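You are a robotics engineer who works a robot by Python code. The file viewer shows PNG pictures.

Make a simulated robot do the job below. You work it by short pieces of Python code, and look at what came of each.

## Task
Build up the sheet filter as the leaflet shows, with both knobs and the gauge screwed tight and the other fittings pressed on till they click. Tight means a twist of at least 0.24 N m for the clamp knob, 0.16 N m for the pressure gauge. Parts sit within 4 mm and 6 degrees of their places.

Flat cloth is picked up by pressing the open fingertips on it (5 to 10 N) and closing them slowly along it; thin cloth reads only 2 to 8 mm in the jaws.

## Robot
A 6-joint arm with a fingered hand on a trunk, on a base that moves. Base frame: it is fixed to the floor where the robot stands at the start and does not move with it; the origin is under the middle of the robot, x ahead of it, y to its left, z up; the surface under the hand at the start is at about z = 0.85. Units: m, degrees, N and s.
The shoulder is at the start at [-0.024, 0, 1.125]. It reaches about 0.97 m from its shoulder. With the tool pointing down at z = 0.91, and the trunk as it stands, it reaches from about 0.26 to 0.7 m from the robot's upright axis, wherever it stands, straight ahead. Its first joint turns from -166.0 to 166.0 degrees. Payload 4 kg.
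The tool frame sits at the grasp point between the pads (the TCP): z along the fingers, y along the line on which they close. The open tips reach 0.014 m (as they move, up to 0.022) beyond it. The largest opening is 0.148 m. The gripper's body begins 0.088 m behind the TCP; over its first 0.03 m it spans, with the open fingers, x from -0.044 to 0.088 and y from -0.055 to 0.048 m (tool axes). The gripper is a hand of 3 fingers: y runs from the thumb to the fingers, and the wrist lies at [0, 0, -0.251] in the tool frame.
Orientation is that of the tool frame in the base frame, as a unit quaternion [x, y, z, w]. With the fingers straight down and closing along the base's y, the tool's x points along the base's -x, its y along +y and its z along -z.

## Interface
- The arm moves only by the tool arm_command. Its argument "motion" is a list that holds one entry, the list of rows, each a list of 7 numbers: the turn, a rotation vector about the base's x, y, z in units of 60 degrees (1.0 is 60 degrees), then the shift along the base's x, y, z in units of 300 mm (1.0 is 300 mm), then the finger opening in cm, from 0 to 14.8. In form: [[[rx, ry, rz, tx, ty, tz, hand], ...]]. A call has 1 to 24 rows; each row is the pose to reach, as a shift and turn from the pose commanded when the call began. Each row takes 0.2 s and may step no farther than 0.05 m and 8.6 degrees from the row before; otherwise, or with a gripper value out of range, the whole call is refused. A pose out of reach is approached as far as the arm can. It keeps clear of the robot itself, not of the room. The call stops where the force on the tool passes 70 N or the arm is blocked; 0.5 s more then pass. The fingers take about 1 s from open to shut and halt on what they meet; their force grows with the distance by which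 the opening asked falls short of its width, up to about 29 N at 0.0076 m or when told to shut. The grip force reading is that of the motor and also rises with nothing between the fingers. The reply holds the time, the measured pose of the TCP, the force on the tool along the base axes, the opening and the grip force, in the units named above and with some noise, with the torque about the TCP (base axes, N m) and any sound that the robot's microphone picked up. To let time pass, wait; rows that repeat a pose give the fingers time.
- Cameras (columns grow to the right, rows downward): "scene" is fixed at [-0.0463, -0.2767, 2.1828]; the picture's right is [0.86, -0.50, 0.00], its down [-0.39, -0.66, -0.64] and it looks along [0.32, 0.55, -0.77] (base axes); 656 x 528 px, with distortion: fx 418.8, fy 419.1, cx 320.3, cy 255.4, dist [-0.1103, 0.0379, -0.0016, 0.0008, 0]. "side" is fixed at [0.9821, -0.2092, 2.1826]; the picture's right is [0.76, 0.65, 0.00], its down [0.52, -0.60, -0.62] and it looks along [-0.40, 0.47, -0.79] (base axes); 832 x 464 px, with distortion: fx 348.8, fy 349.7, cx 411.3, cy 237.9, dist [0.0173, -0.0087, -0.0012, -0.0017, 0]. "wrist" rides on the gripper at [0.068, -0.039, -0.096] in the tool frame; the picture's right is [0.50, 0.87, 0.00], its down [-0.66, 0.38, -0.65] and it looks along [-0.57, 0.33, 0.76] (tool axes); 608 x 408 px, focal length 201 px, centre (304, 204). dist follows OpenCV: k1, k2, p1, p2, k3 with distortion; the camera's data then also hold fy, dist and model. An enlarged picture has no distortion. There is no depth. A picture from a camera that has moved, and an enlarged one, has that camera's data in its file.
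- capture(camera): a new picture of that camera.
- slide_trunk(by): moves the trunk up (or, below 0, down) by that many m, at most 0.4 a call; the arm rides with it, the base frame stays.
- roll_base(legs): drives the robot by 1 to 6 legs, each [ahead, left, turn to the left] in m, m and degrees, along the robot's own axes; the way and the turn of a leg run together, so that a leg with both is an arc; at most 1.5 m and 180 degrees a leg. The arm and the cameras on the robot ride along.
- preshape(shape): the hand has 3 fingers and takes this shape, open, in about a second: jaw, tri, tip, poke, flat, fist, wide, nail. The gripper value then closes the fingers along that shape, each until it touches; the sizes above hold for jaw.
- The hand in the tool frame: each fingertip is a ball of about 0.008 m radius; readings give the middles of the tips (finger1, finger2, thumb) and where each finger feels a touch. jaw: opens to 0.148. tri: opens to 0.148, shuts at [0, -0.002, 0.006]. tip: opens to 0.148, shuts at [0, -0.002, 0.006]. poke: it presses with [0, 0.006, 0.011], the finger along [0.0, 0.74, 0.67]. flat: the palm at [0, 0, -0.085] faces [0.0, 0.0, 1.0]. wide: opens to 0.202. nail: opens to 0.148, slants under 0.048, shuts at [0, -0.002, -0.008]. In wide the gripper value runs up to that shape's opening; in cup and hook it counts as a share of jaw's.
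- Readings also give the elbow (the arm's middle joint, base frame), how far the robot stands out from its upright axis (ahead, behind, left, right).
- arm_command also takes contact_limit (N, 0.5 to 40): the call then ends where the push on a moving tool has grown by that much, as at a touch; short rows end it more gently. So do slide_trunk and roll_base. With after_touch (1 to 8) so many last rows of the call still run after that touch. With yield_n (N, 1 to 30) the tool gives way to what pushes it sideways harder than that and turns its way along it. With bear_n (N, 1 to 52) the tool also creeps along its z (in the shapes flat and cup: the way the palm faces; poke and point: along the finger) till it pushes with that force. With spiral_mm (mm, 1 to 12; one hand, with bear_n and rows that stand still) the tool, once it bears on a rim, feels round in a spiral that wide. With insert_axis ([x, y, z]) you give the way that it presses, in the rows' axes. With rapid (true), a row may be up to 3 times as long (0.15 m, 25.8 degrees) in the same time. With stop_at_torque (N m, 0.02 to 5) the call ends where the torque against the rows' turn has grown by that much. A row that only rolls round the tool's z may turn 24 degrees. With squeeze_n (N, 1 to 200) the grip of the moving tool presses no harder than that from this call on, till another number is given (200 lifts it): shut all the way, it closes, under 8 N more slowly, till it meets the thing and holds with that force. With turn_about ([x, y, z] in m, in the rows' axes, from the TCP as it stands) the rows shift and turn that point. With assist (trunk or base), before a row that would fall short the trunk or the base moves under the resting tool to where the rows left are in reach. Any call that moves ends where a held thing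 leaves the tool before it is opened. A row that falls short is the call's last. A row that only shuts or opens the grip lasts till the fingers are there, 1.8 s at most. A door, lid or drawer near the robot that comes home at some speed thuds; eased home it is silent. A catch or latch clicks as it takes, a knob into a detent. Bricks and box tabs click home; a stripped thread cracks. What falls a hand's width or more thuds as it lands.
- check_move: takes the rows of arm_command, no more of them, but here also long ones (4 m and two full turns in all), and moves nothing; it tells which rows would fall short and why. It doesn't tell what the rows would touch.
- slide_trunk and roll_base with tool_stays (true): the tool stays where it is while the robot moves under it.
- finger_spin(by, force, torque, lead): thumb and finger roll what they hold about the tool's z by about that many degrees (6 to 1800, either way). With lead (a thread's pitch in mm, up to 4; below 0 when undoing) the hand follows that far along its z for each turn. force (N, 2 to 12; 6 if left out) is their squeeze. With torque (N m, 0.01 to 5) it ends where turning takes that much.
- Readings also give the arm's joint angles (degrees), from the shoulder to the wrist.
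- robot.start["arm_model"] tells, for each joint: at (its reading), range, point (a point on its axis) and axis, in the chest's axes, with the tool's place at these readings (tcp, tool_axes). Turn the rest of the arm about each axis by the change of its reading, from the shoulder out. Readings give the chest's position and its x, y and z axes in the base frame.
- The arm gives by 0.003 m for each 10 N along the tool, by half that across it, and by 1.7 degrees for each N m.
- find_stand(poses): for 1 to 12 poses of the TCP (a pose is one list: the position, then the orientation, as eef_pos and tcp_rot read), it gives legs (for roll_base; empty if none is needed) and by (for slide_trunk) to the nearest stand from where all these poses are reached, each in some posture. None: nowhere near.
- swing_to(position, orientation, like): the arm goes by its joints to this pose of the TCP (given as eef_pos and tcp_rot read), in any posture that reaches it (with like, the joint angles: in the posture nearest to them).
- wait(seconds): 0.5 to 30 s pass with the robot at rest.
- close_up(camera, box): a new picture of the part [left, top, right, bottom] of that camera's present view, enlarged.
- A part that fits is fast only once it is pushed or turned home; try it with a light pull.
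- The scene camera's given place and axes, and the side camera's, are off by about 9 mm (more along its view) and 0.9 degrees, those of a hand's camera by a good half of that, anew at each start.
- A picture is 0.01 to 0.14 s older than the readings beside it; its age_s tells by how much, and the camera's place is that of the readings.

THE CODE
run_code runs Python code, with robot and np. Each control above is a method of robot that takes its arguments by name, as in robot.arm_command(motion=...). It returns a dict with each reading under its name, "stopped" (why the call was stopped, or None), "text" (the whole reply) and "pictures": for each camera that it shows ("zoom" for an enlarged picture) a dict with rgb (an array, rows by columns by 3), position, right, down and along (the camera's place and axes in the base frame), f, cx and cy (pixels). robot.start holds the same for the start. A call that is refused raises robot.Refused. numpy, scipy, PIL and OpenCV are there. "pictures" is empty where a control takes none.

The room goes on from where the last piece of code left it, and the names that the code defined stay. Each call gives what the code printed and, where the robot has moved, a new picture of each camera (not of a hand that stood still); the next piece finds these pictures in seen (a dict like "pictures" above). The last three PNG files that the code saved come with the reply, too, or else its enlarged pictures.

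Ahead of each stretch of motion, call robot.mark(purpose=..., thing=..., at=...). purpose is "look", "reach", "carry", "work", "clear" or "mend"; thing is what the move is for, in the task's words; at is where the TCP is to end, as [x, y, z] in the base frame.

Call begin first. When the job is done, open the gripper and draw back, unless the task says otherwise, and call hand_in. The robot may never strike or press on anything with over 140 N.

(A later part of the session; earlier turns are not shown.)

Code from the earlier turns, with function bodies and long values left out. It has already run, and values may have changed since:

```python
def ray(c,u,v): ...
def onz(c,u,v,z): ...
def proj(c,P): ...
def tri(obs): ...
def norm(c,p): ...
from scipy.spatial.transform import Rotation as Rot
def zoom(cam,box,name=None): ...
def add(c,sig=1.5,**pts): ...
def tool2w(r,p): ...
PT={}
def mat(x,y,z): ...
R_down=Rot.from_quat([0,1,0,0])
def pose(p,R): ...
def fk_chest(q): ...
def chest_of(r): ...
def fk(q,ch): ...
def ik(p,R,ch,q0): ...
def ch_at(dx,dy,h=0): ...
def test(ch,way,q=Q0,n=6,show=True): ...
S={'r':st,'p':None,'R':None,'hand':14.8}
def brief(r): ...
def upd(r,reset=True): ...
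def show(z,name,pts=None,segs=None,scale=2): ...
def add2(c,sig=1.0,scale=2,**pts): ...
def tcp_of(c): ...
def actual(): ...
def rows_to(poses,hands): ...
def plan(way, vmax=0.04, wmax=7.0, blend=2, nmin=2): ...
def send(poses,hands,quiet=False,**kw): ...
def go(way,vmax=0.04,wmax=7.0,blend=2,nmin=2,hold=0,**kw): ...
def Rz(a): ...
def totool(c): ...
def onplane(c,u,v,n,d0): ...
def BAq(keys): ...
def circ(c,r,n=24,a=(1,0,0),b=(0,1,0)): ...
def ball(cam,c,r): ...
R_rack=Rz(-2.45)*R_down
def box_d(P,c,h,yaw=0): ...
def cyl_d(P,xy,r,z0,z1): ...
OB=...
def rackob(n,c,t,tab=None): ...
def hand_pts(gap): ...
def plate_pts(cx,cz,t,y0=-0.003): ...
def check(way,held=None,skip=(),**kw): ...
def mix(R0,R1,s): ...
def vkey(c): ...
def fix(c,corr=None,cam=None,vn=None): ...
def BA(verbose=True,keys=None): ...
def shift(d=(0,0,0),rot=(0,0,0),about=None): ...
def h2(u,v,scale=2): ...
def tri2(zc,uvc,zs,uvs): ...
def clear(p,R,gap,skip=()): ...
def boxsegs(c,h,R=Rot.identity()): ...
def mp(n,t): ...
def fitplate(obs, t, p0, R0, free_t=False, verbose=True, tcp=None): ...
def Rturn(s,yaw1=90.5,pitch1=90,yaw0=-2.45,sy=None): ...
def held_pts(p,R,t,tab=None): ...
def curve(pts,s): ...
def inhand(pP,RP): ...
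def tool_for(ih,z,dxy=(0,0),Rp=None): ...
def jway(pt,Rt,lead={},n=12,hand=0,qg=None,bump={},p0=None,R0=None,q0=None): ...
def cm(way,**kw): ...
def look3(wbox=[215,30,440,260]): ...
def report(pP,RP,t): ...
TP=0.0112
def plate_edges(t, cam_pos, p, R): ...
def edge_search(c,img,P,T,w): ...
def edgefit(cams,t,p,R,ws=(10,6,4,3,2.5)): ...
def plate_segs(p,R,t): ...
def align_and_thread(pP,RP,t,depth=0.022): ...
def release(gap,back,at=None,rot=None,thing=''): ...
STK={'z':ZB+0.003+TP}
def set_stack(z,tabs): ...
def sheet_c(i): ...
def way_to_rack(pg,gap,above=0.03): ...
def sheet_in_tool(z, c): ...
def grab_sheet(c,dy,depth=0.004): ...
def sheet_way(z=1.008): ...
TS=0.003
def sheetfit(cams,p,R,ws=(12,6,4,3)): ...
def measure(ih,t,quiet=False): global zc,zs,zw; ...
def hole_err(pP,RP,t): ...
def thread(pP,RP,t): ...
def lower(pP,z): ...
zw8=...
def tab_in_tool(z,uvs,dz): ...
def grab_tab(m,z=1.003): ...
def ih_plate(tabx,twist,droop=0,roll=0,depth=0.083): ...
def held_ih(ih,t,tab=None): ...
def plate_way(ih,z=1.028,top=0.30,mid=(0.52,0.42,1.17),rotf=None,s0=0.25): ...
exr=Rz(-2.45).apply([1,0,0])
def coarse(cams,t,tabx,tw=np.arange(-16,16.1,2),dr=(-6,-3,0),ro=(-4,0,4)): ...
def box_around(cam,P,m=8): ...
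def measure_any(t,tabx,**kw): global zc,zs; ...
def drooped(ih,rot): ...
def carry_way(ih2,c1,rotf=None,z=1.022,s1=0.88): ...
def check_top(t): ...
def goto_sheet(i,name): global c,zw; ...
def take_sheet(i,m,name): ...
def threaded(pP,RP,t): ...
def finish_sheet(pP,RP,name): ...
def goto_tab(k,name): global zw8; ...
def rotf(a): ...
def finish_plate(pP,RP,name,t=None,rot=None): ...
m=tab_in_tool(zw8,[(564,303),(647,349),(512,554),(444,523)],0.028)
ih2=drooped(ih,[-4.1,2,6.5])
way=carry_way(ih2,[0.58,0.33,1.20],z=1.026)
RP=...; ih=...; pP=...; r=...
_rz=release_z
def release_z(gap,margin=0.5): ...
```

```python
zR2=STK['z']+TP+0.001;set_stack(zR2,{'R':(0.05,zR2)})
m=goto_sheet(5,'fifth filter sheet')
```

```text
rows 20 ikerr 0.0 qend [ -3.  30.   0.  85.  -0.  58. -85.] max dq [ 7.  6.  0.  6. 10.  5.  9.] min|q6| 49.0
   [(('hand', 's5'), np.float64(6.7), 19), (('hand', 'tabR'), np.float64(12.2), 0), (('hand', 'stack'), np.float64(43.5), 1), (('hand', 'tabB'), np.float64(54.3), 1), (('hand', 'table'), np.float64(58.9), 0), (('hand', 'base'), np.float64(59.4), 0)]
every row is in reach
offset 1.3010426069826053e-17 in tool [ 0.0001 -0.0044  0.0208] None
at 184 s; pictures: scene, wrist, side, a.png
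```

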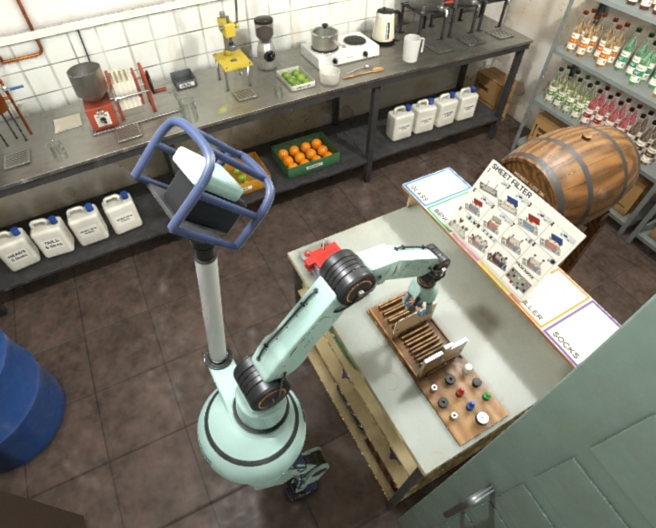

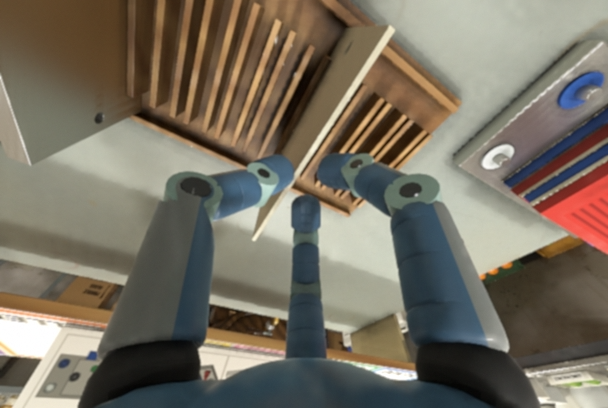

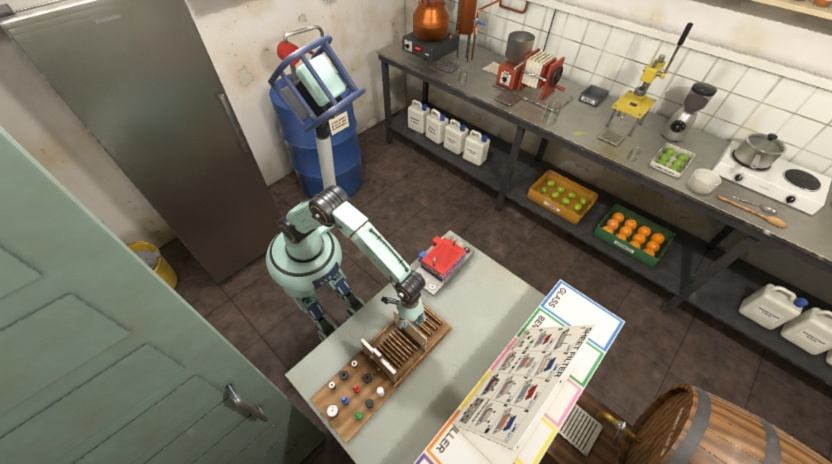

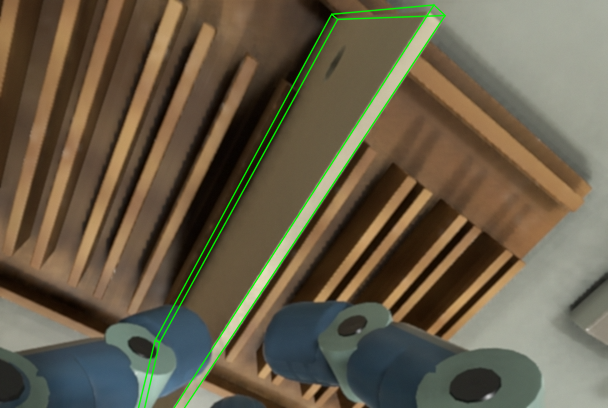

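```python
pP,RP=take_sheet(5,m,'fifth filter sheet')
```

```text
t: 187.3 | eef_pos: [0.6177, 0.2048, 0.9758] | tcp_rot: [0.021, 1.0, -0.001, -0.002] | wrist_force: [-0.4, 0.0, 0.3] | torque: [0.0, 0.0, 0.0] | finger_gap: 0.0033 | gripper_force: 29.3 | fingertips: [[0.0052, 0.0036, 0.0049], [-0.0053, 0.0038, 0.0052], [-0.0001, -0.0084, 0.005]] | touch: [-, -, [-0.0004, -0.0052, 0.0048]] | joint angles: [-2.8, 31.3, 0.0, 86.0, -0.6, 55.3, -84.7] | joints allow a turn about the tool's z of: [250.0, -80.0] | robot x, y, heading: [0.071, 0.1769, 0.1]
  actual [0.617  0.2058 0.9768] err mm [-1.   1.7  1.1] deg [-0.17  0.2   0.2 ] stopped: None
rows 22 ikerr 0.0 qend [ -66.   47.    0.  121. -116.   94.  -11.] max dq [5. 6. 0. 4. 9. 6. 7.] min|q6| 54.0
   [(('held', 'table'), np.float64(11.5), 0), (('held', 'rodR'), np.float64(15.4), 21), (('held', 'rodL'), np.float64(15.5), 21), (('hand', 'tabR'), np.float64(34.3), 21), (('hand', 'stack'), np.float64(44.1), 21), (('hand', 'tabB'), np.float64(49.8), 21)]
every row is in reach
t: 192.3 | eef_pos: [0.451, 0.5568, 1.0046] | tcp_rot: [-0.501, 0.491, -0.498, 0.509] | wrist_force: [0.3, -0.1, -0.6] | torque: [0.0, 0.01, 0.0] | finger_gap: 0.0031 | gripper_force: 28.8 | fingertips: [[0.0053, 0.004, 0.0041], [-0.0053, 0.0038, 0.0052], [-0.0001, -0.0084, 0.005]] | touch: [-, -, [-0.0004, -0.0041, 0.0049]] | joint angles: [-66.2, 47.0, 0.0, 121.2, -116.1, 93.3, -10.9] | joints allow a turn about the tool's z of: [180.0, -160.0] | robot x, y, heading: [0.071, 0.1769, 0.1]
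  actual [0.4478 0.5562 1.0045] err mm [-1.2  0.3 -0.6] deg [ 0.03  0.2  -0.08] stopped: None
sheetfit n 325 inl 0.93 bias [0.03 0.27] centre [0.5049 0.5574 1.0087]
   hRb minus rod mm [-0.2  0.2 16.4]
   hLb minus rod mm [ 0.5  0.3 14.8]
   tilt deg [-0.66 -0.06 -0.26]
at 192 s; pictures: scene, wrist, side, b.png, c.png
```

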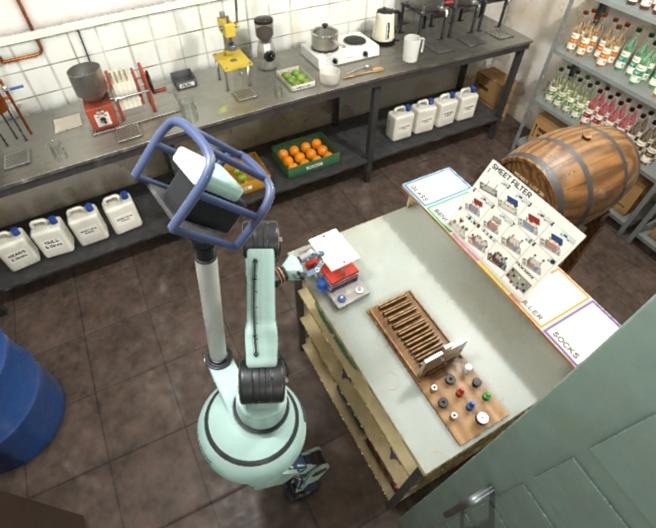

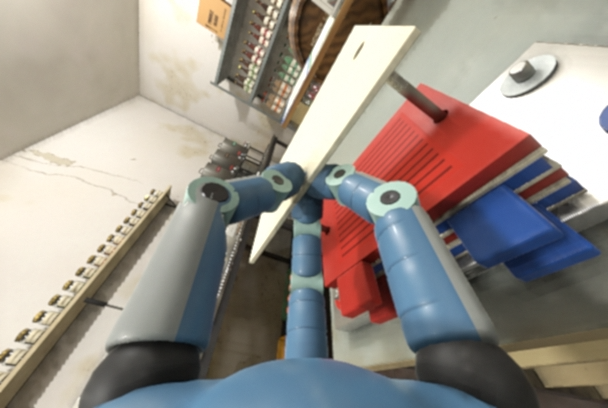

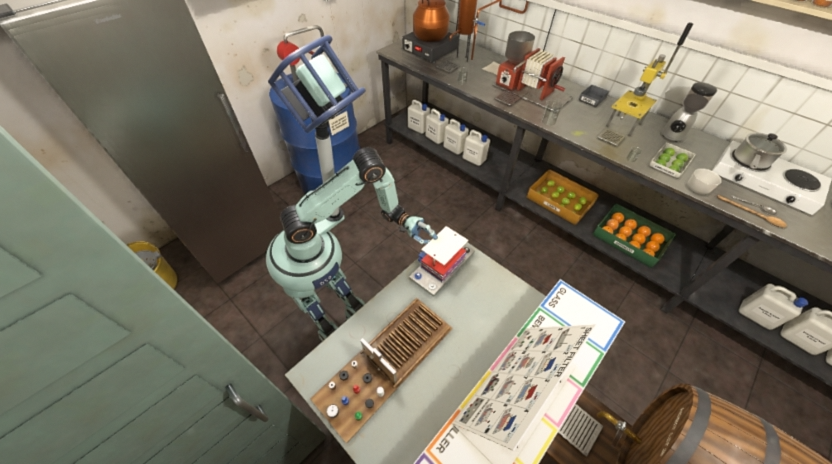

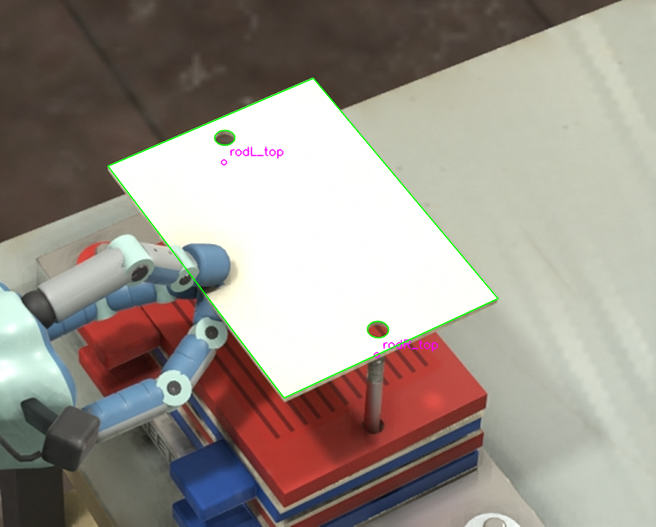

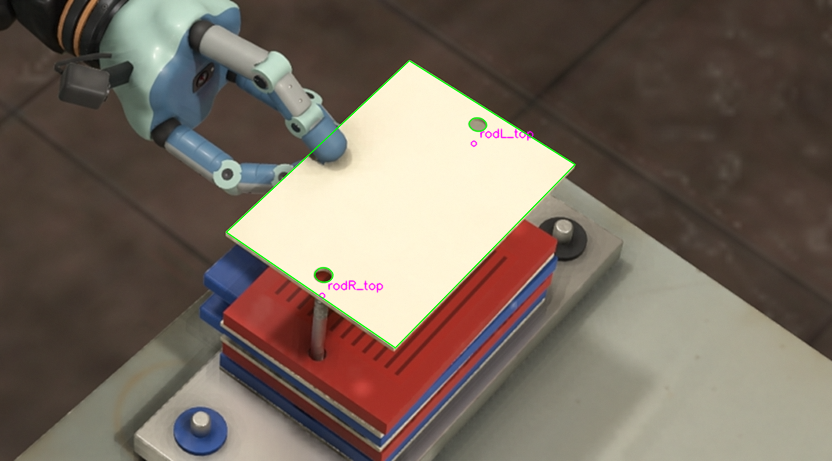

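```python
ih=inhand(pP,RP);pt,Rt=tool_for(ih,0.998)
pl=pt.copy();pl[2]=0.972
r=go([(pt,Rt,0),(pl,Rt,0)],vmax=0.005,wmax=1,blend=0,contact_limit=3)
pP,RP=measure(ih,TS)
if threaded(pP,RP,TS):
    r=release(1.8,0.035,thing='fifth filter sheet')
    zoom('scene',[295,235,375,305],'a.png');check_top(TS)
```

```text
t: 194.5 | eef_pos: [0.4485, 0.5567, 0.9714] | tcp_rot: [-0.499, 0.493, -0.497, 0.511] | wrist_force: [0.5, 0.2, -1.0] | torque: [0.04, 0.04, 0.03] | finger_gap: 0.0031 | gripper_force: 29.0 | fingertips: [[0.0053, 0.004, 0.0041], [-0.0053, 0.0038, 0.0052], [-0.0001, -0.0084, 0.005]] | touch: [-, -, [-0.0006, -0.0038, 0.0056]] | joint angles: [-65.7, 52.2, 0.0, 119.1, -116.4, 94.8, -7.5] | joints allow a turn about the tool's z of: [180.0, -160.0] | robot x, y, heading: [0.071, 0.1769, 0.1]
  actual [0.4485 0.5565 0.9718] err mm [-0.4  1.1 -0.2] deg [-0.22 -0.06 -0.37] stopped: None
sheetfit n 272 inl 0.86 bias [0.1  0.38] centre [0.5044 0.5571 0.9761]
   hRb minus rod mm [ -0.7  -0.1 -16.7]
   hLb minus rod mm [ -0.1  -0.  -17.2]
   tilt deg [-0.25 -0.18 -0.24]
every row is in reach
t: 197.3 | eef_pos: [0.4139, 0.5561, 0.9765] | tcp_rot: [-0.499, 0.493, -0.496, 0.512] | wrist_force: [-0.3, 0.0, 0.4] | torque: [0.01, 0.02, 0.01] | finger_gap: 0.0169 | gripper_force: 0.1 | fingertips: [[0.0148, 0.0095, 0.0055], [-0.0151, 0.0095, 0.0059], [-0.0003, -0.0173, 0.0065]] | joint angles: [-70.3, 51.7, 0.0, 121.6, -111.8, 96.1, -6.0] | joints allow a turn about the tool's z of: [170.0, -160.0] | robot x, y, heading: [0.071, 0.1769, 0.1]
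  actual [0.4125 0.556  0.976 ] err mm [-1.4  0.6  0. ] deg [-0.22 -0.12 -0.38] stopped: None
sheetfit n 261 inl 0.93 bias [0.07 0.33] centre [0.505  0.5571 0.9368]
off mm [ 0.2 -0.   0.2] tilt [-0.1   0.07  0.64]
at 197 s; pictures: scene, wrist, side, b.png, c.png, a.png
```

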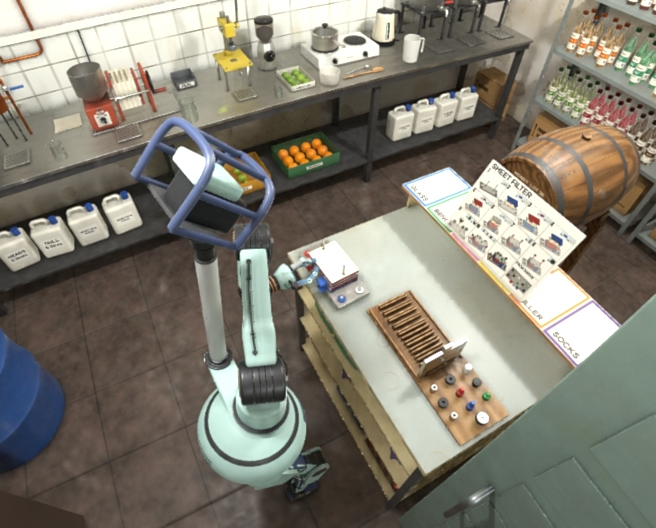

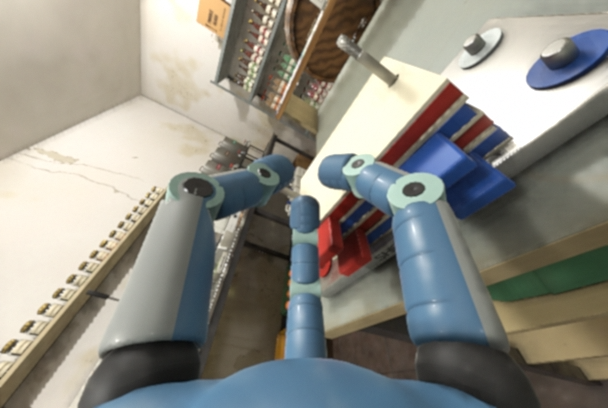

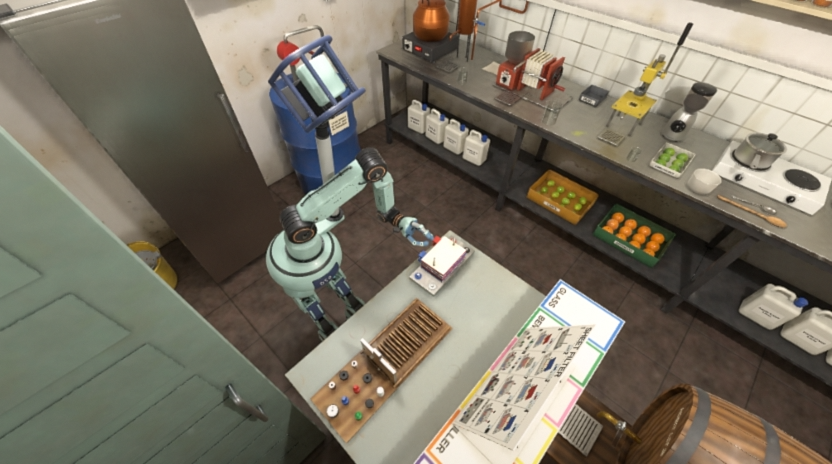

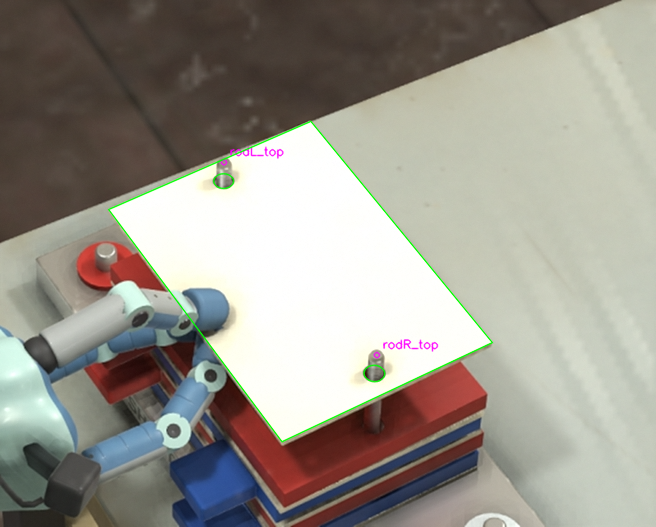

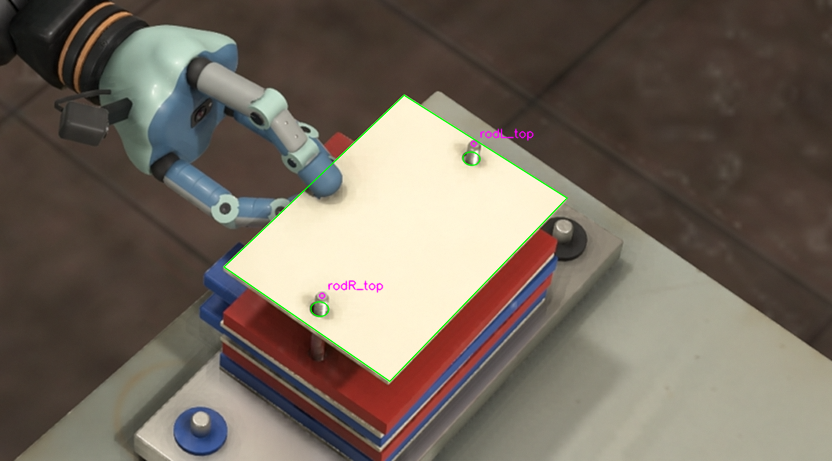

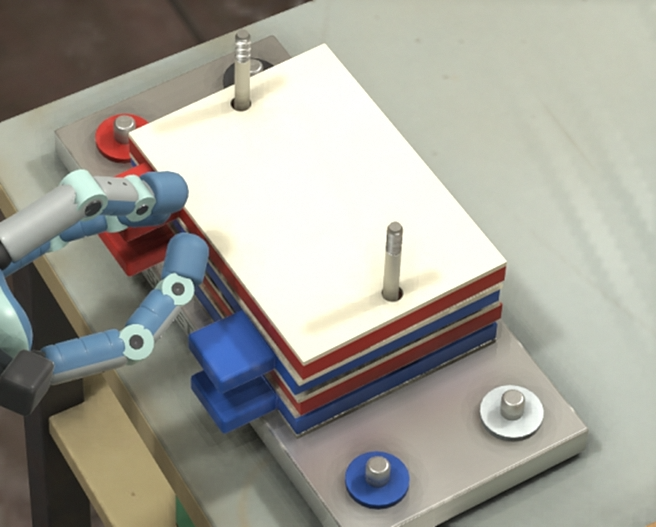

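```python
set_stack(zR2+TS+0.0002,{})
goto_tab('et','end plate')
zwT=zoom('wrist',[0,0,260,175]);show(zwT,'b.png',PT)
```

```text
rows 19 ikerr 0.0 qend [  14.   29.    0.   80.    2.   64. -102.] max dq [ 9.  6.  0.  9. 13.  7. 14.] min|q6| 40.0
   [(('hand', 'et'), np.float64(14.7), 18), (('hand', 'tabR'), np.float64(23.9), 0), (('hand', 'stack'), np.float64(34.8), 0), (('hand', 'tabB'), np.float64(36.1), 0), (('hand', 'e'), np.float64(45.7), 18), (('hand', 'rodR'), np.float64(77.4), 5)]
every row is in reach
t: 201.5 | eef_pos: [0.6114, 0.0445, 1.037] | tcp_rot: [0.019, 1.0, 0.0, -0.001] | wrist_force: [0.1, -0.4, -1.0] | torque: [0.0, 0.03, -0.02] | finger_gap: 0.0242 | gripper_force: 0.1 | fingertips: [[0.019, 0.01, 0.0056], [-0.018, 0.01, 0.0062], [-0.0005, -0.0199, 0.0063]] | joint angles: [14.1, 28.6, 0.0, 79.9, 2.2, 64.2, -102.8] | joints allow a turn about the tool's z of: [270.0, -70.0] | robot x, y, heading: [0.071, 0.1769, 0.1]
  actual [0.6112 0.0444 1.0367] err mm [ 0.2 -1.2 -2.4] deg [0.2  0.06 0.25] stopped: None
at 202 s; pictures: scene, wrist, side, a.png, b.png
```

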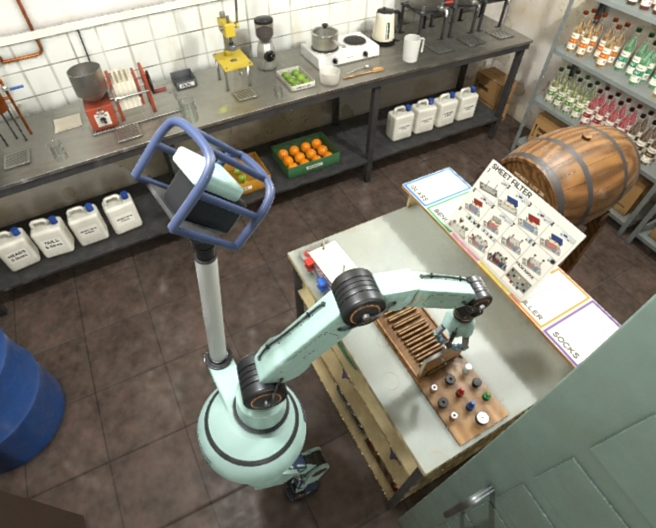

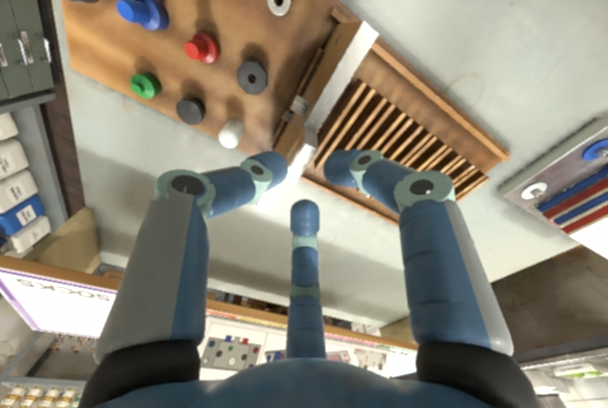

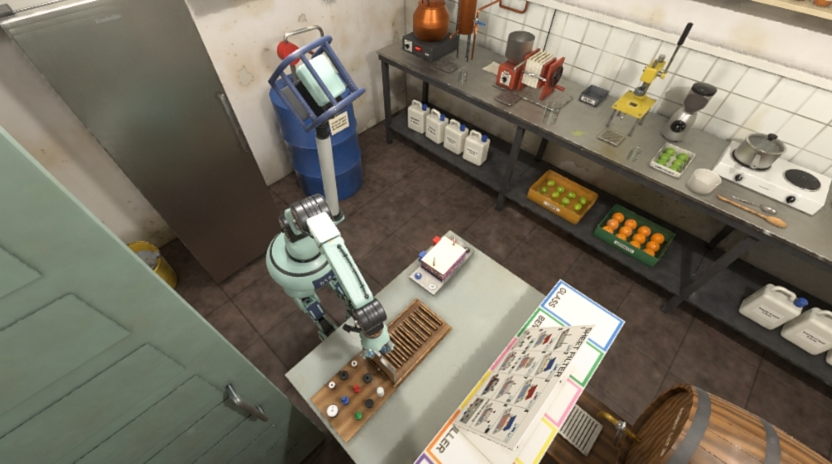

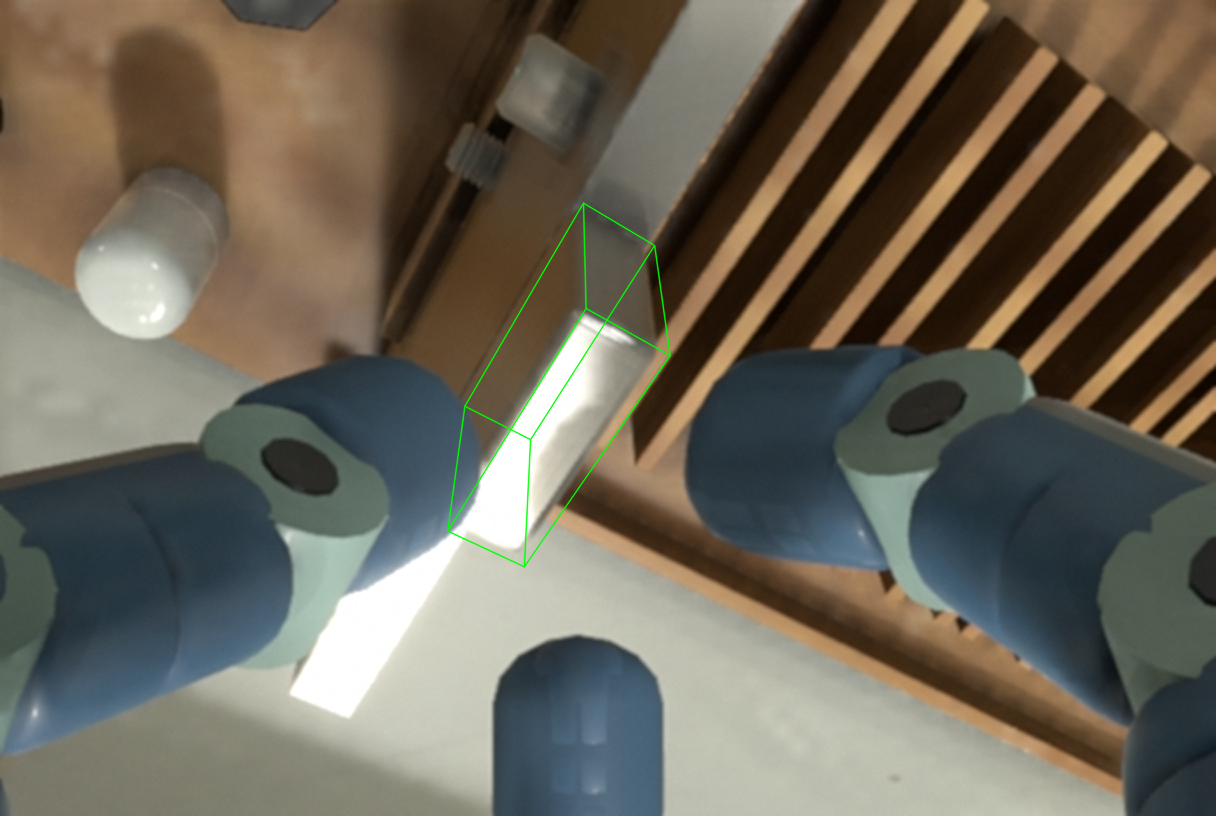

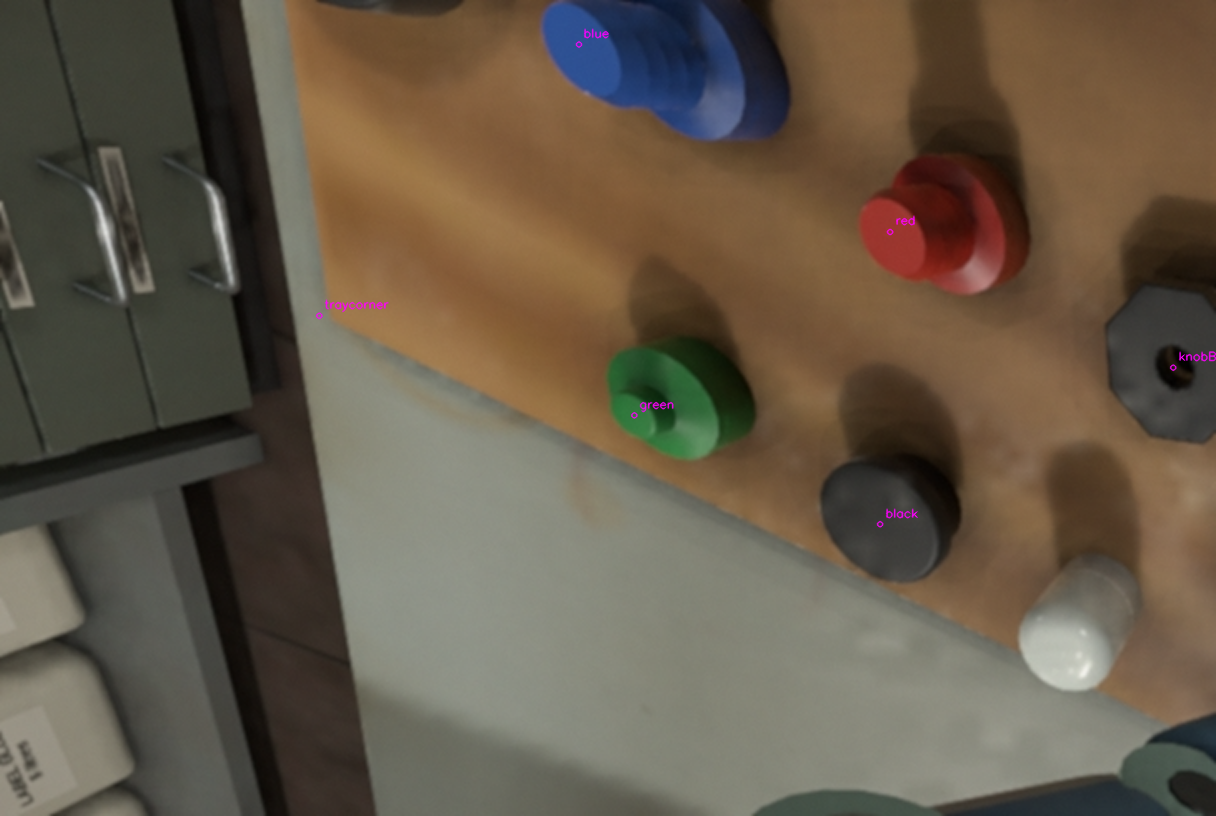

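```python
add2(zwT,1.0,blue=(582,49),red=(894,237),green=(634,414),black=(880,521),knobB=(1176,367))
zwStud=zoom('wrist',[262,88,322,128],'a.png')
m=tab_in_tool(zw8,[(576,305),(660,351),(522,556),(452,524)],0.028)
r=grab_tab(m,1.0005)
if not r['stopped'] and 0.012<r['finger_gap']<0.02:
    for k in('e','et'): OB.pop(k)
    robot.mark(purpose='carry',thing='end plate',at=[0.425,0.557,0.95])
    p=S['p'].copy()
    way=[(p+[0,0,0.035],R_rack,0),(p+[0,0,0.06],R_rack,0)]
    r=go(way,vmax=0.015,hold=2)
```

```text
[[ 16.1  -9.6  28. ]
 [ 16.2   1.5  28. ]
 [-17.    1.5  28. ]
 [-17.1  -8.6  28. ]] [-0.4 -3.8 28. ]
t: 204.8 | eef_pos: [0.611, 0.0469, 0.9994] | tcp_rot: [0.019, 1.0, 0.0, 0.0] | wrist_force: [-1.1, 0.1, -0.4] | mean force: [-0.04, -0.25, -0.06] | torque: [-0.01, 0.01, -0.01] | finger_gap: 0.0139 | gripper_force: 25.7 | fingertips: [[0.0061, 0.0053, 0.0074], [-0.013, 0.0074, 0.0052], [0.0002, -0.0204, 0.0056]] | touch: [[0.0064, -0.0009, 0.0068], -, [-0.0002, -0.013, 0.0065]] | joint angles: [13.7, 30.7, 0.0, 82.9, 2.1, 59.0, -102.5] | joints allow a turn about the tool's z of: [270.0, -70.0] | robot x, y, heading: [0.071, 0.1769, 0.1]
  actual [0.6097 0.047  1.002 ] err mm [-1.7  0.   1.5] deg [ 0.04 -0.06  0.29] stopped: None
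t: 206.5 | eef_pos: [0.6117, 0.0472, 1.06] | tcp_rot: [0.019, 1.0, 0.0, 0.0] | wrist_force: [0.1, 1.0, -6.5] | mean force: [-0.09, 0.22, -6.02] | torque: [0.04, 0.01, -0.01] | finger_gap: 0.0152 | gripper_force: 28.9 | fingertips: [[0.0021, 0.005, 0.0048], [-0.0081, 0.0052, 0.0022], [0.0001, -0.0173, 0.0049]] | touch: [-, -, [-0.0002, -0.0122, 0.0053]] | joint angles: [13.9, 27.2, 0.0, 78.5, 2.1, 66.9, -102.4] | joints allow a turn about the tool's z of: [270.0, -70.0] | robot x, y, heading: [0.071, 0.1769, 0.1]
  actual [0.6114 0.0461 1.0606] err mm [-0.1 -0.9  0.1] deg [0.06 0.11 0.25] stopped: None
at 207 s; pictures: scene, wrist, side, a.png
```

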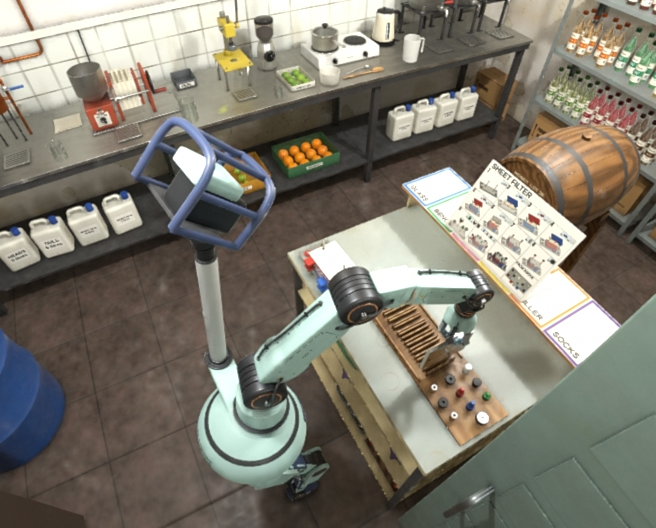

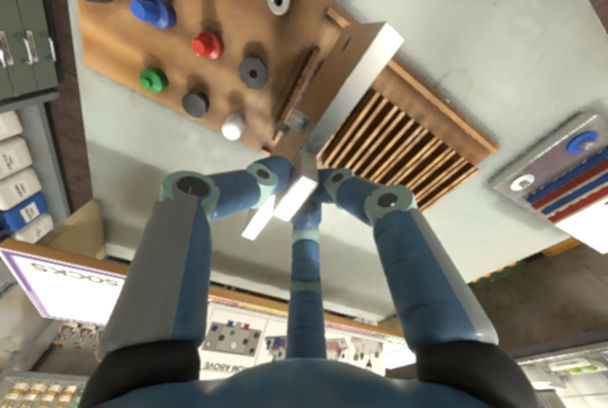

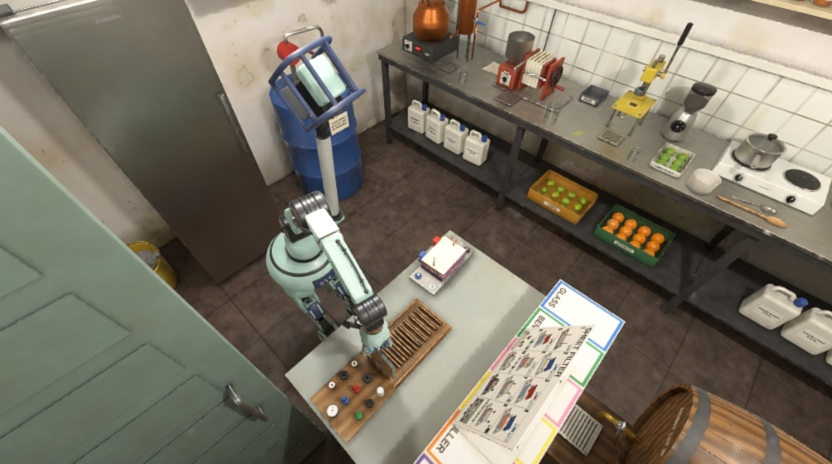

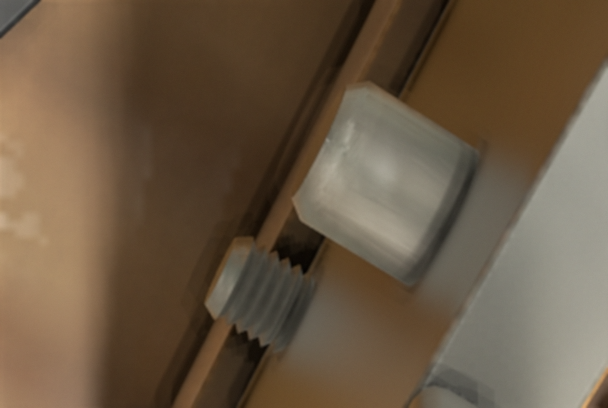

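```python
OB['rack']=lambda P:box_d(P,[0.616,0.175,0.87],[0.10,0.175,0.02],-2.5)
OB['tray']=lambda P:box_d(P,[0.602,-0.095,0.88],[0.10,0.11,0.03],-2.5)
ihE=ih_plate(0,0,0,0,0.0805)
p=S['p'].copy()
ctrl=[p,[0.60,0.14,1.06],[0.56,0.24,1.025]]
way=[(curve(ctrl,s),Rturn(0.55*s),0) for s in np.linspace(0,1,11)[1:]]
check(way,held_ih(ihE,TP,0),wmax=4.5,vmax=0.02,blend=0);check(way,held_ih(drooped(ihE,[-12,0,0]),TP,0),wmax=4.5,vmax=0.02,blend=0)
if cm(way,wmax=4.5,vmax=0.02,blend=0):
    r=go(way,wmax=4.5,vmax=0.02,blend=0)
    pP,RP,ih=measure_any(TP,0,tw=np.arange(-6,7,2),dr=(-25,-21,-18,-15,-12,-9,-6),ro=(-3,0,3,6))
```

```text
rows 18 ikerr 0.0 qend [-28.  17.   0. 122. -82.  49. -46.] max dq [3. 1. 0. 3. 7. 2. 6.] min|q6| 47.0
   [(('held', 'tray'), np.float64(21.1), 3), (('held', 'rack'), np.float64(24.4), 0), (('held', 'table'), np.float64(60.4), 0), (('hand', 'rack'), np.float64(120.1), 17), (('hand', 'tray'), np.float64(138.8), 0), (('hand', 'table'), np.float64(156.1), 17)]
rows 18 ikerr 0.0 qend [-28.  17.   0. 122. -82.  49. -46.] max dq [3. 1. 0. 3. 7. 2. 6.] min|q6| 47.0
   [(('held', 'rack'), np.float64(21.5), 10), (('held', 'tray'), np.float64(46.8), 5), (('held', 'table'), np.float64(57.5), 10), (('hand', 'rack'), np.float64(120.1), 17), (('hand', 'tray'), np.float64(138.8), 0), (('hand', 'table'), np.float64(156.1), 17)]
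every row is in reach
t: 210.7 | eef_pos: [0.5601, 0.2419, 1.0253] | tcp_rot: [-0.377, 0.827, -0.38, 0.171] | wrist_force: [-0.3, 0.0, -6.7] | torque: [0.25, 0.27, 0.06] | finger_gap: 0.0148 | gripper_force: 29.0 | fingertips: [[0.0025, 0.0061, 0.004], [-0.0081, 0.0052, 0.0022], [0.0001, -0.0173, 0.0049]] | touch: [-, -, [0.0005, -0.013, 0.0043]] | joint angles: [-27.9, 17.1, 0.0, 121.8, -80.9, 49.0, -46.5] | joints allow a turn about the tool's z of: [210.0, -120.0] | robot x, y, heading: [0.071, 0.1769, 0.1]
  actual [0.5593 0.2408 1.0261] err mm [-0.7  0.8  1.1] deg [0.03 0.34 0.26] stopped: None
coarse 13.696777449092966 (np.int64(2), -9, 6, 0.082)
edgefit n 375 inl 0.89 centre [0.6011 0.2021 0.9693]
in hand [ 1.3  6.  78.6] [-9.3  2.5  5.8]
at 211 s; pictures: scene, wrist, side, b.png, c.png
```

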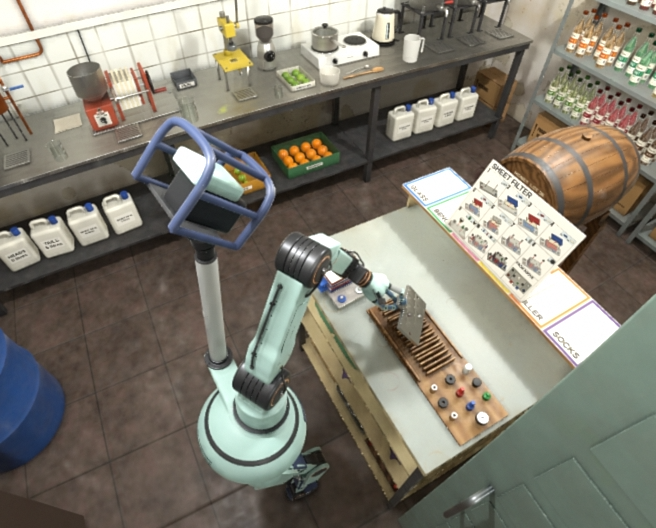

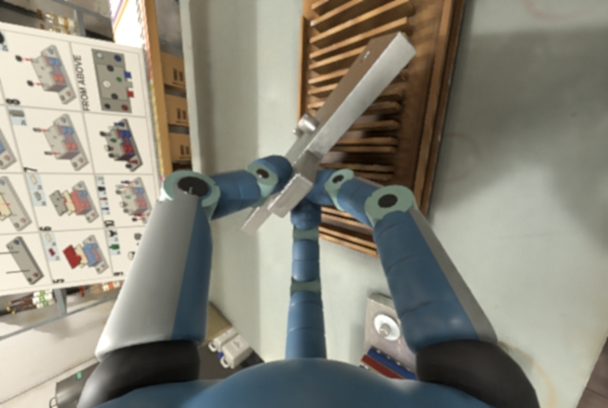

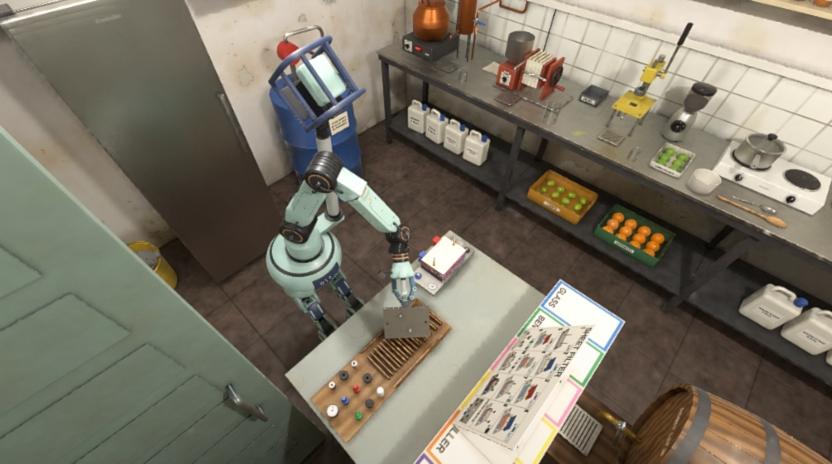

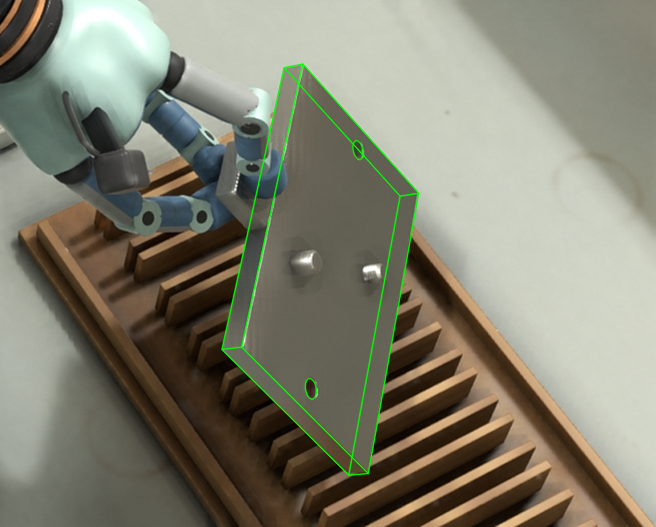

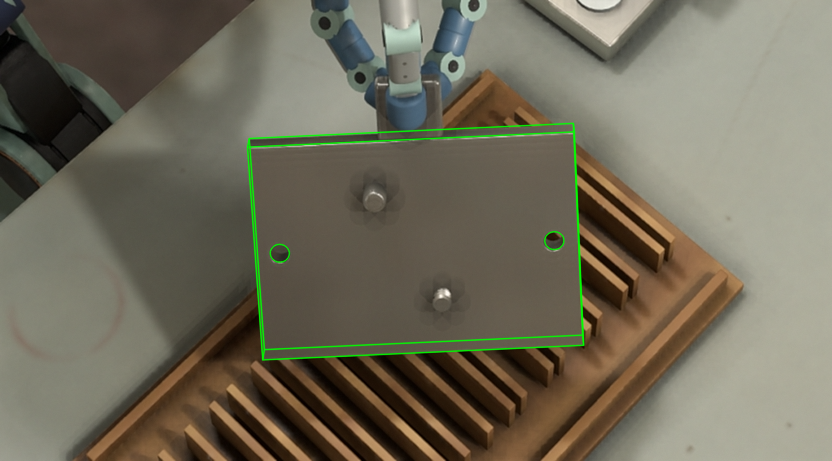

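```python
p=S['p'].copy()
def Rend(pitch,yaw,roll): return Rz(yaw)*R_down*Rot.from_euler('x',pitch,degrees=True)*Rot.from_euler('z',-roll,degrees=True)
y0=-2.45+92.95*0.55
way=[(p+(np.array([0.555,0.335,1.0])-p)*s,Rend(49.5+(88-49.5)*s,y0+(80-y0)*s,5*s),0) for s in np.linspace(0,1,9)[1:]]
check(way,held_ih(ih,TP,0),wmax=4,vmax=0.02,blend=0);check(way,held_ih(drooped(ih,[-10,0,0]),TP,0),wmax=4,vmax=0.02,blend=0)
if cm(way,wmax=4,vmax=0.02,blend=0):
    r=go(way,wmax=4,vmax=0.02,blend=0)
    pP,RP,ih=measure_any(TP,0,tw=np.arange(-3,9,2),dr=(-33,-30,-27,-24,-21,-18,-15,-12),ro=(3,6,9,12))
```

```text
rows 15 ikerr 0.0 qend [ -36.   41.    0.  135. -134.   92.   -7.] max dq [1. 3. 0. 2. 5. 4. 4.] min|q6| 50.0
   [(('held', 'rack'), np.float64(24.9), 0), (('held', 'table'), np.float64(60.9), 0), (('hand', 'rack'), np.float64(77.0), 14), (('hand', 'stack'), np.float64(85.5), 14), (('held', 'stack'), np.float64(85.7), 14), (('hand', 'base'), np.float64(88.5), 14)]
rows 15 ikerr 0.0 qend [ -36.   41.    0.  135. -134.   92.   -7.] max dq [1. 3. 0. 2. 5. 4. 4.] min|q6| 50.0
   [(('held', 'rack'), np.float64(13.0), 0), (('held', 'table'), np.float64(49.0), 0), (('hand', 'rack'), np.float64(77.0), 14), (('held', 'stack'), np.float64(83.8), 14), (('hand', 'stack'), np.float64(85.5), 14), (('hand', 'base'), np.float64(88.5), 14)]
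every row is in reach
t: 214.2 | eef_pos: [0.5555, 0.3345, 1.0] | tcp_rot: [0.487, -0.532, 0.551, -0.419] | wrist_force: [0.0, -0.1, -6.7] | torque: [0.07, 0.4, -0.01] | finger_gap: 0.0147 | gripper_force: 28.9 | fingertips: [[0.0015, 0.0064, 0.003], [-0.0088, 0.0043, 0.0017], [0.0005, -0.0191, 0.006]] | touch: [-, -, [-0.0008, -0.0139, 0.0053]] | joint angles: [-36.5, 40.3, 0.0, 135.0, -133.5, 91.9, -7.2] | joints allow a turn about the tool's z of: [180.0, -160.0] | robot x, y, heading: [0.071, 0.1769, 0.1]
  actual [0.5541 0.3347 1.0001] err mm [-0.9 -0.3  0.1] deg [-0.03  0.37 -0.09] stopped: None
coarse 16.09591681611029 (np.int64(5), -18, 12, 0.082)
edgefit n 405 inl 0.78 centre [0.6291 0.3172 0.9822]
in hand [ 3.3 15.5 76.6] [-18.2   5.3  11.5]
at 214 s; pictures: scene, wrist, side, b.png, c.png
```

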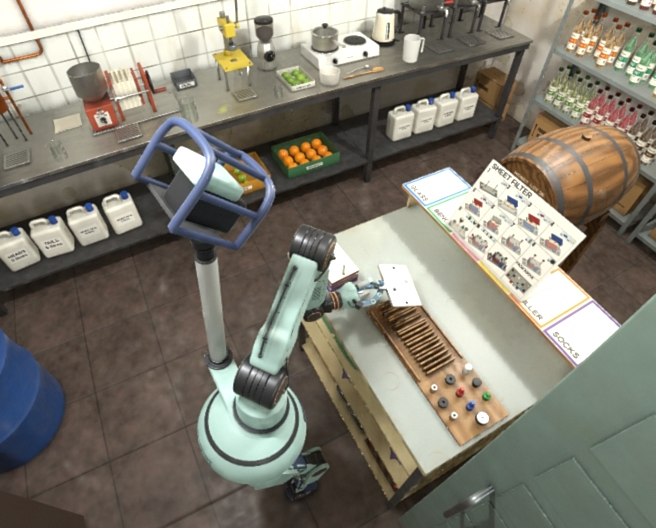

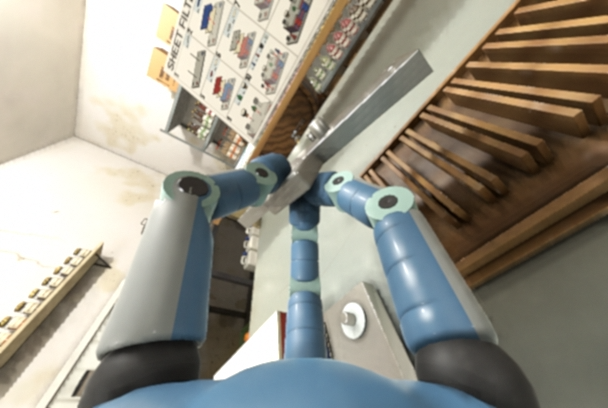

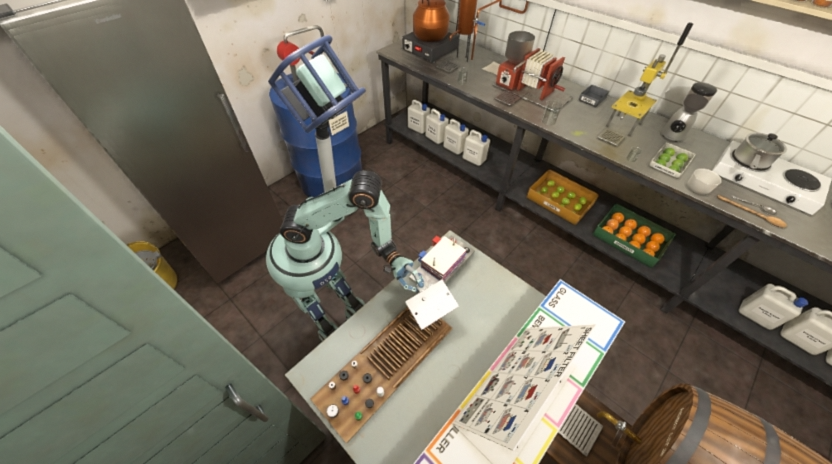

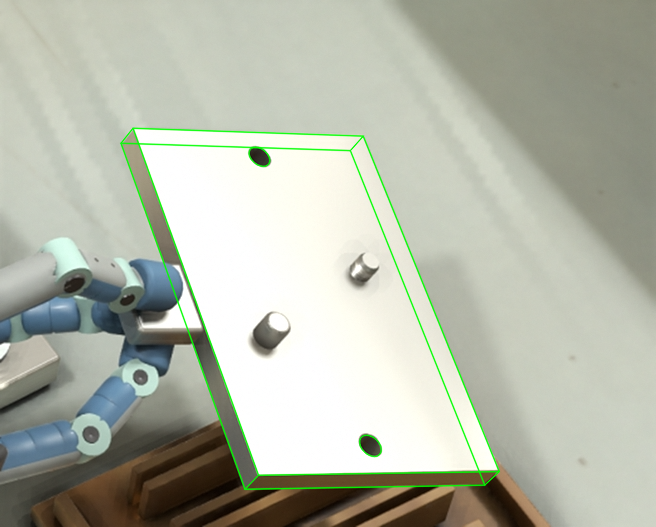

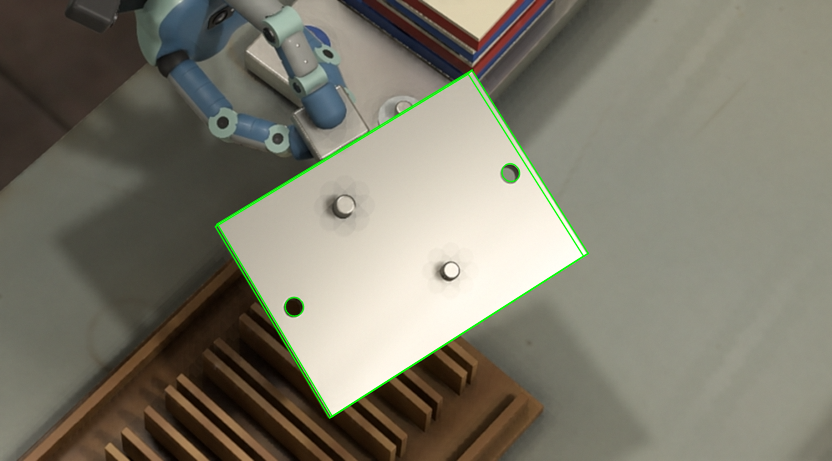

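```python
ih2=drooped(ih,[-2.5,0.3,1.5])
pt,Rt=tool_for(ih2,1.03);print(pt,Rt.apply([0,0,1]))
p=S['p'].copy();R0=S['R']
ctrl=[p,[0.52,0.38,1.08],[0.45,0.50,1.06],pt]
way=[(curve(ctrl,s),mix(R0,Rt,min(1,s/0.8)),0) for s in np.linspace(0,1,13)[1:]]
check(way,held_ih(ih,TP,0),wmax=3,vmax=0.02,blend=0);check(way,held_ih(drooped(ih2,[-6,0,4]),TP,0),wmax=3,vmax=0.02,blend=0)
cm(way+[(pt-[0,0,0.06],Rt,0)],wmax=3,vmax=0.02,blend=0)
test(chest_of(S['r']),[(pt,Rt),(pt-[0,0,0.06],Rt)],q=np.array([-66,47,0,121,-116,94,-11.]),n=2)
piv=np.array([0,-0.0065,0.006])
pv=pt+Rt.apply(piv);print('pivot',pv)
for dp in (0,7,14,21):
    R=Rot.from_euler('y',dp,degrees=True)*Rt
    for z in np.arange(1.0,0.93,-0.001):
        q=np.array([pv[0],pv[1],z])-R.apply(piv)
        cl=min(clear(q,R,0.3)[0],clear(q,R,2.6)[0])
        if cl[0]<0: break
    print('pitch down',dp,'pivot z min',round(z+.001,3),cl,'seat',STK['z']+0.006)
```

```text
[0.4275 0.5531 1.0205] [0.9296 0.1416 0.3402]
rows 16 ikerr 6.6 qend [ -64.   56.    0.  123. -126.  115.  -17.] max dq [2. 2. 0. 3. 2. 2. 1.] min|q6| 93.0
   [(('hand', 'tabR'), np.float64(32.2), 15), (('held', 'rodL'), np.float64(33.7), 15), (('held', 'rodR'), np.float64(37.2), 15), (('hand', 'rodR'), np.float64(38.8), 6), (('hand', 'stack'), np.float64(48.7), 15), (('hand', 'tabB'), np.float64(59.3), 13)]
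rows 16 ikerr 6.6 qend [ -64.   56.    0.  123. -126.  115.  -17.] max dq [2. 2. 0. 3. 2. 2. 1.] min|q6| 93.0
   [(('held', 'rodR'), np.float64(19.3), 15), (('held', 'rodL'), np.float64(27.8), 15), (('hand', 'tabR'), np.float64(32.2), 15), (('held', 'rack'), np.float64(36.1), 0), (('hand', 'rodR'), np.float64(38.8), 6), (('hand', 'stack'), np.float64(48.7), 15)]
would fall short: row 13, 14, 15, 16, 17, 18, 19 (row 13: joint 5 at its end (1 is at the shoulder); short by 0.019 m and 2.0 degrees; the last pose is in reach with the trunk moved by -0.1 m; with as
   [0.4275 0.5531 1.0205] [ -64.   56.    0.  123. -126.  115.  -17.] 4.5 elbow [0.22 0.48 1.29]
   [0.4275 0.5531 0.9605] [ -63.   64.    0.  117. -124.  115.  -14.] 10.0 elbow [0.22 0.5  1.23]
pivot [0.4308 0.5553 1.0284]
pitch down 0 pivot z min 0.986 (-0.5, 'tabR') seat 0.9442999999999999
pitch down 7 pivot z min 0.955 (-0.7, 'tabB') seat 0.9442999999999999
pitch down 14 pivot z min 0.952 (-0.2, 'tabB') seat 0.9442999999999999
pitch down 21 pivot z min 0.948 (-0.9, 'tabB') seat 0.9442999999999999
at 214 s; pictures: scene, wrist, side
```

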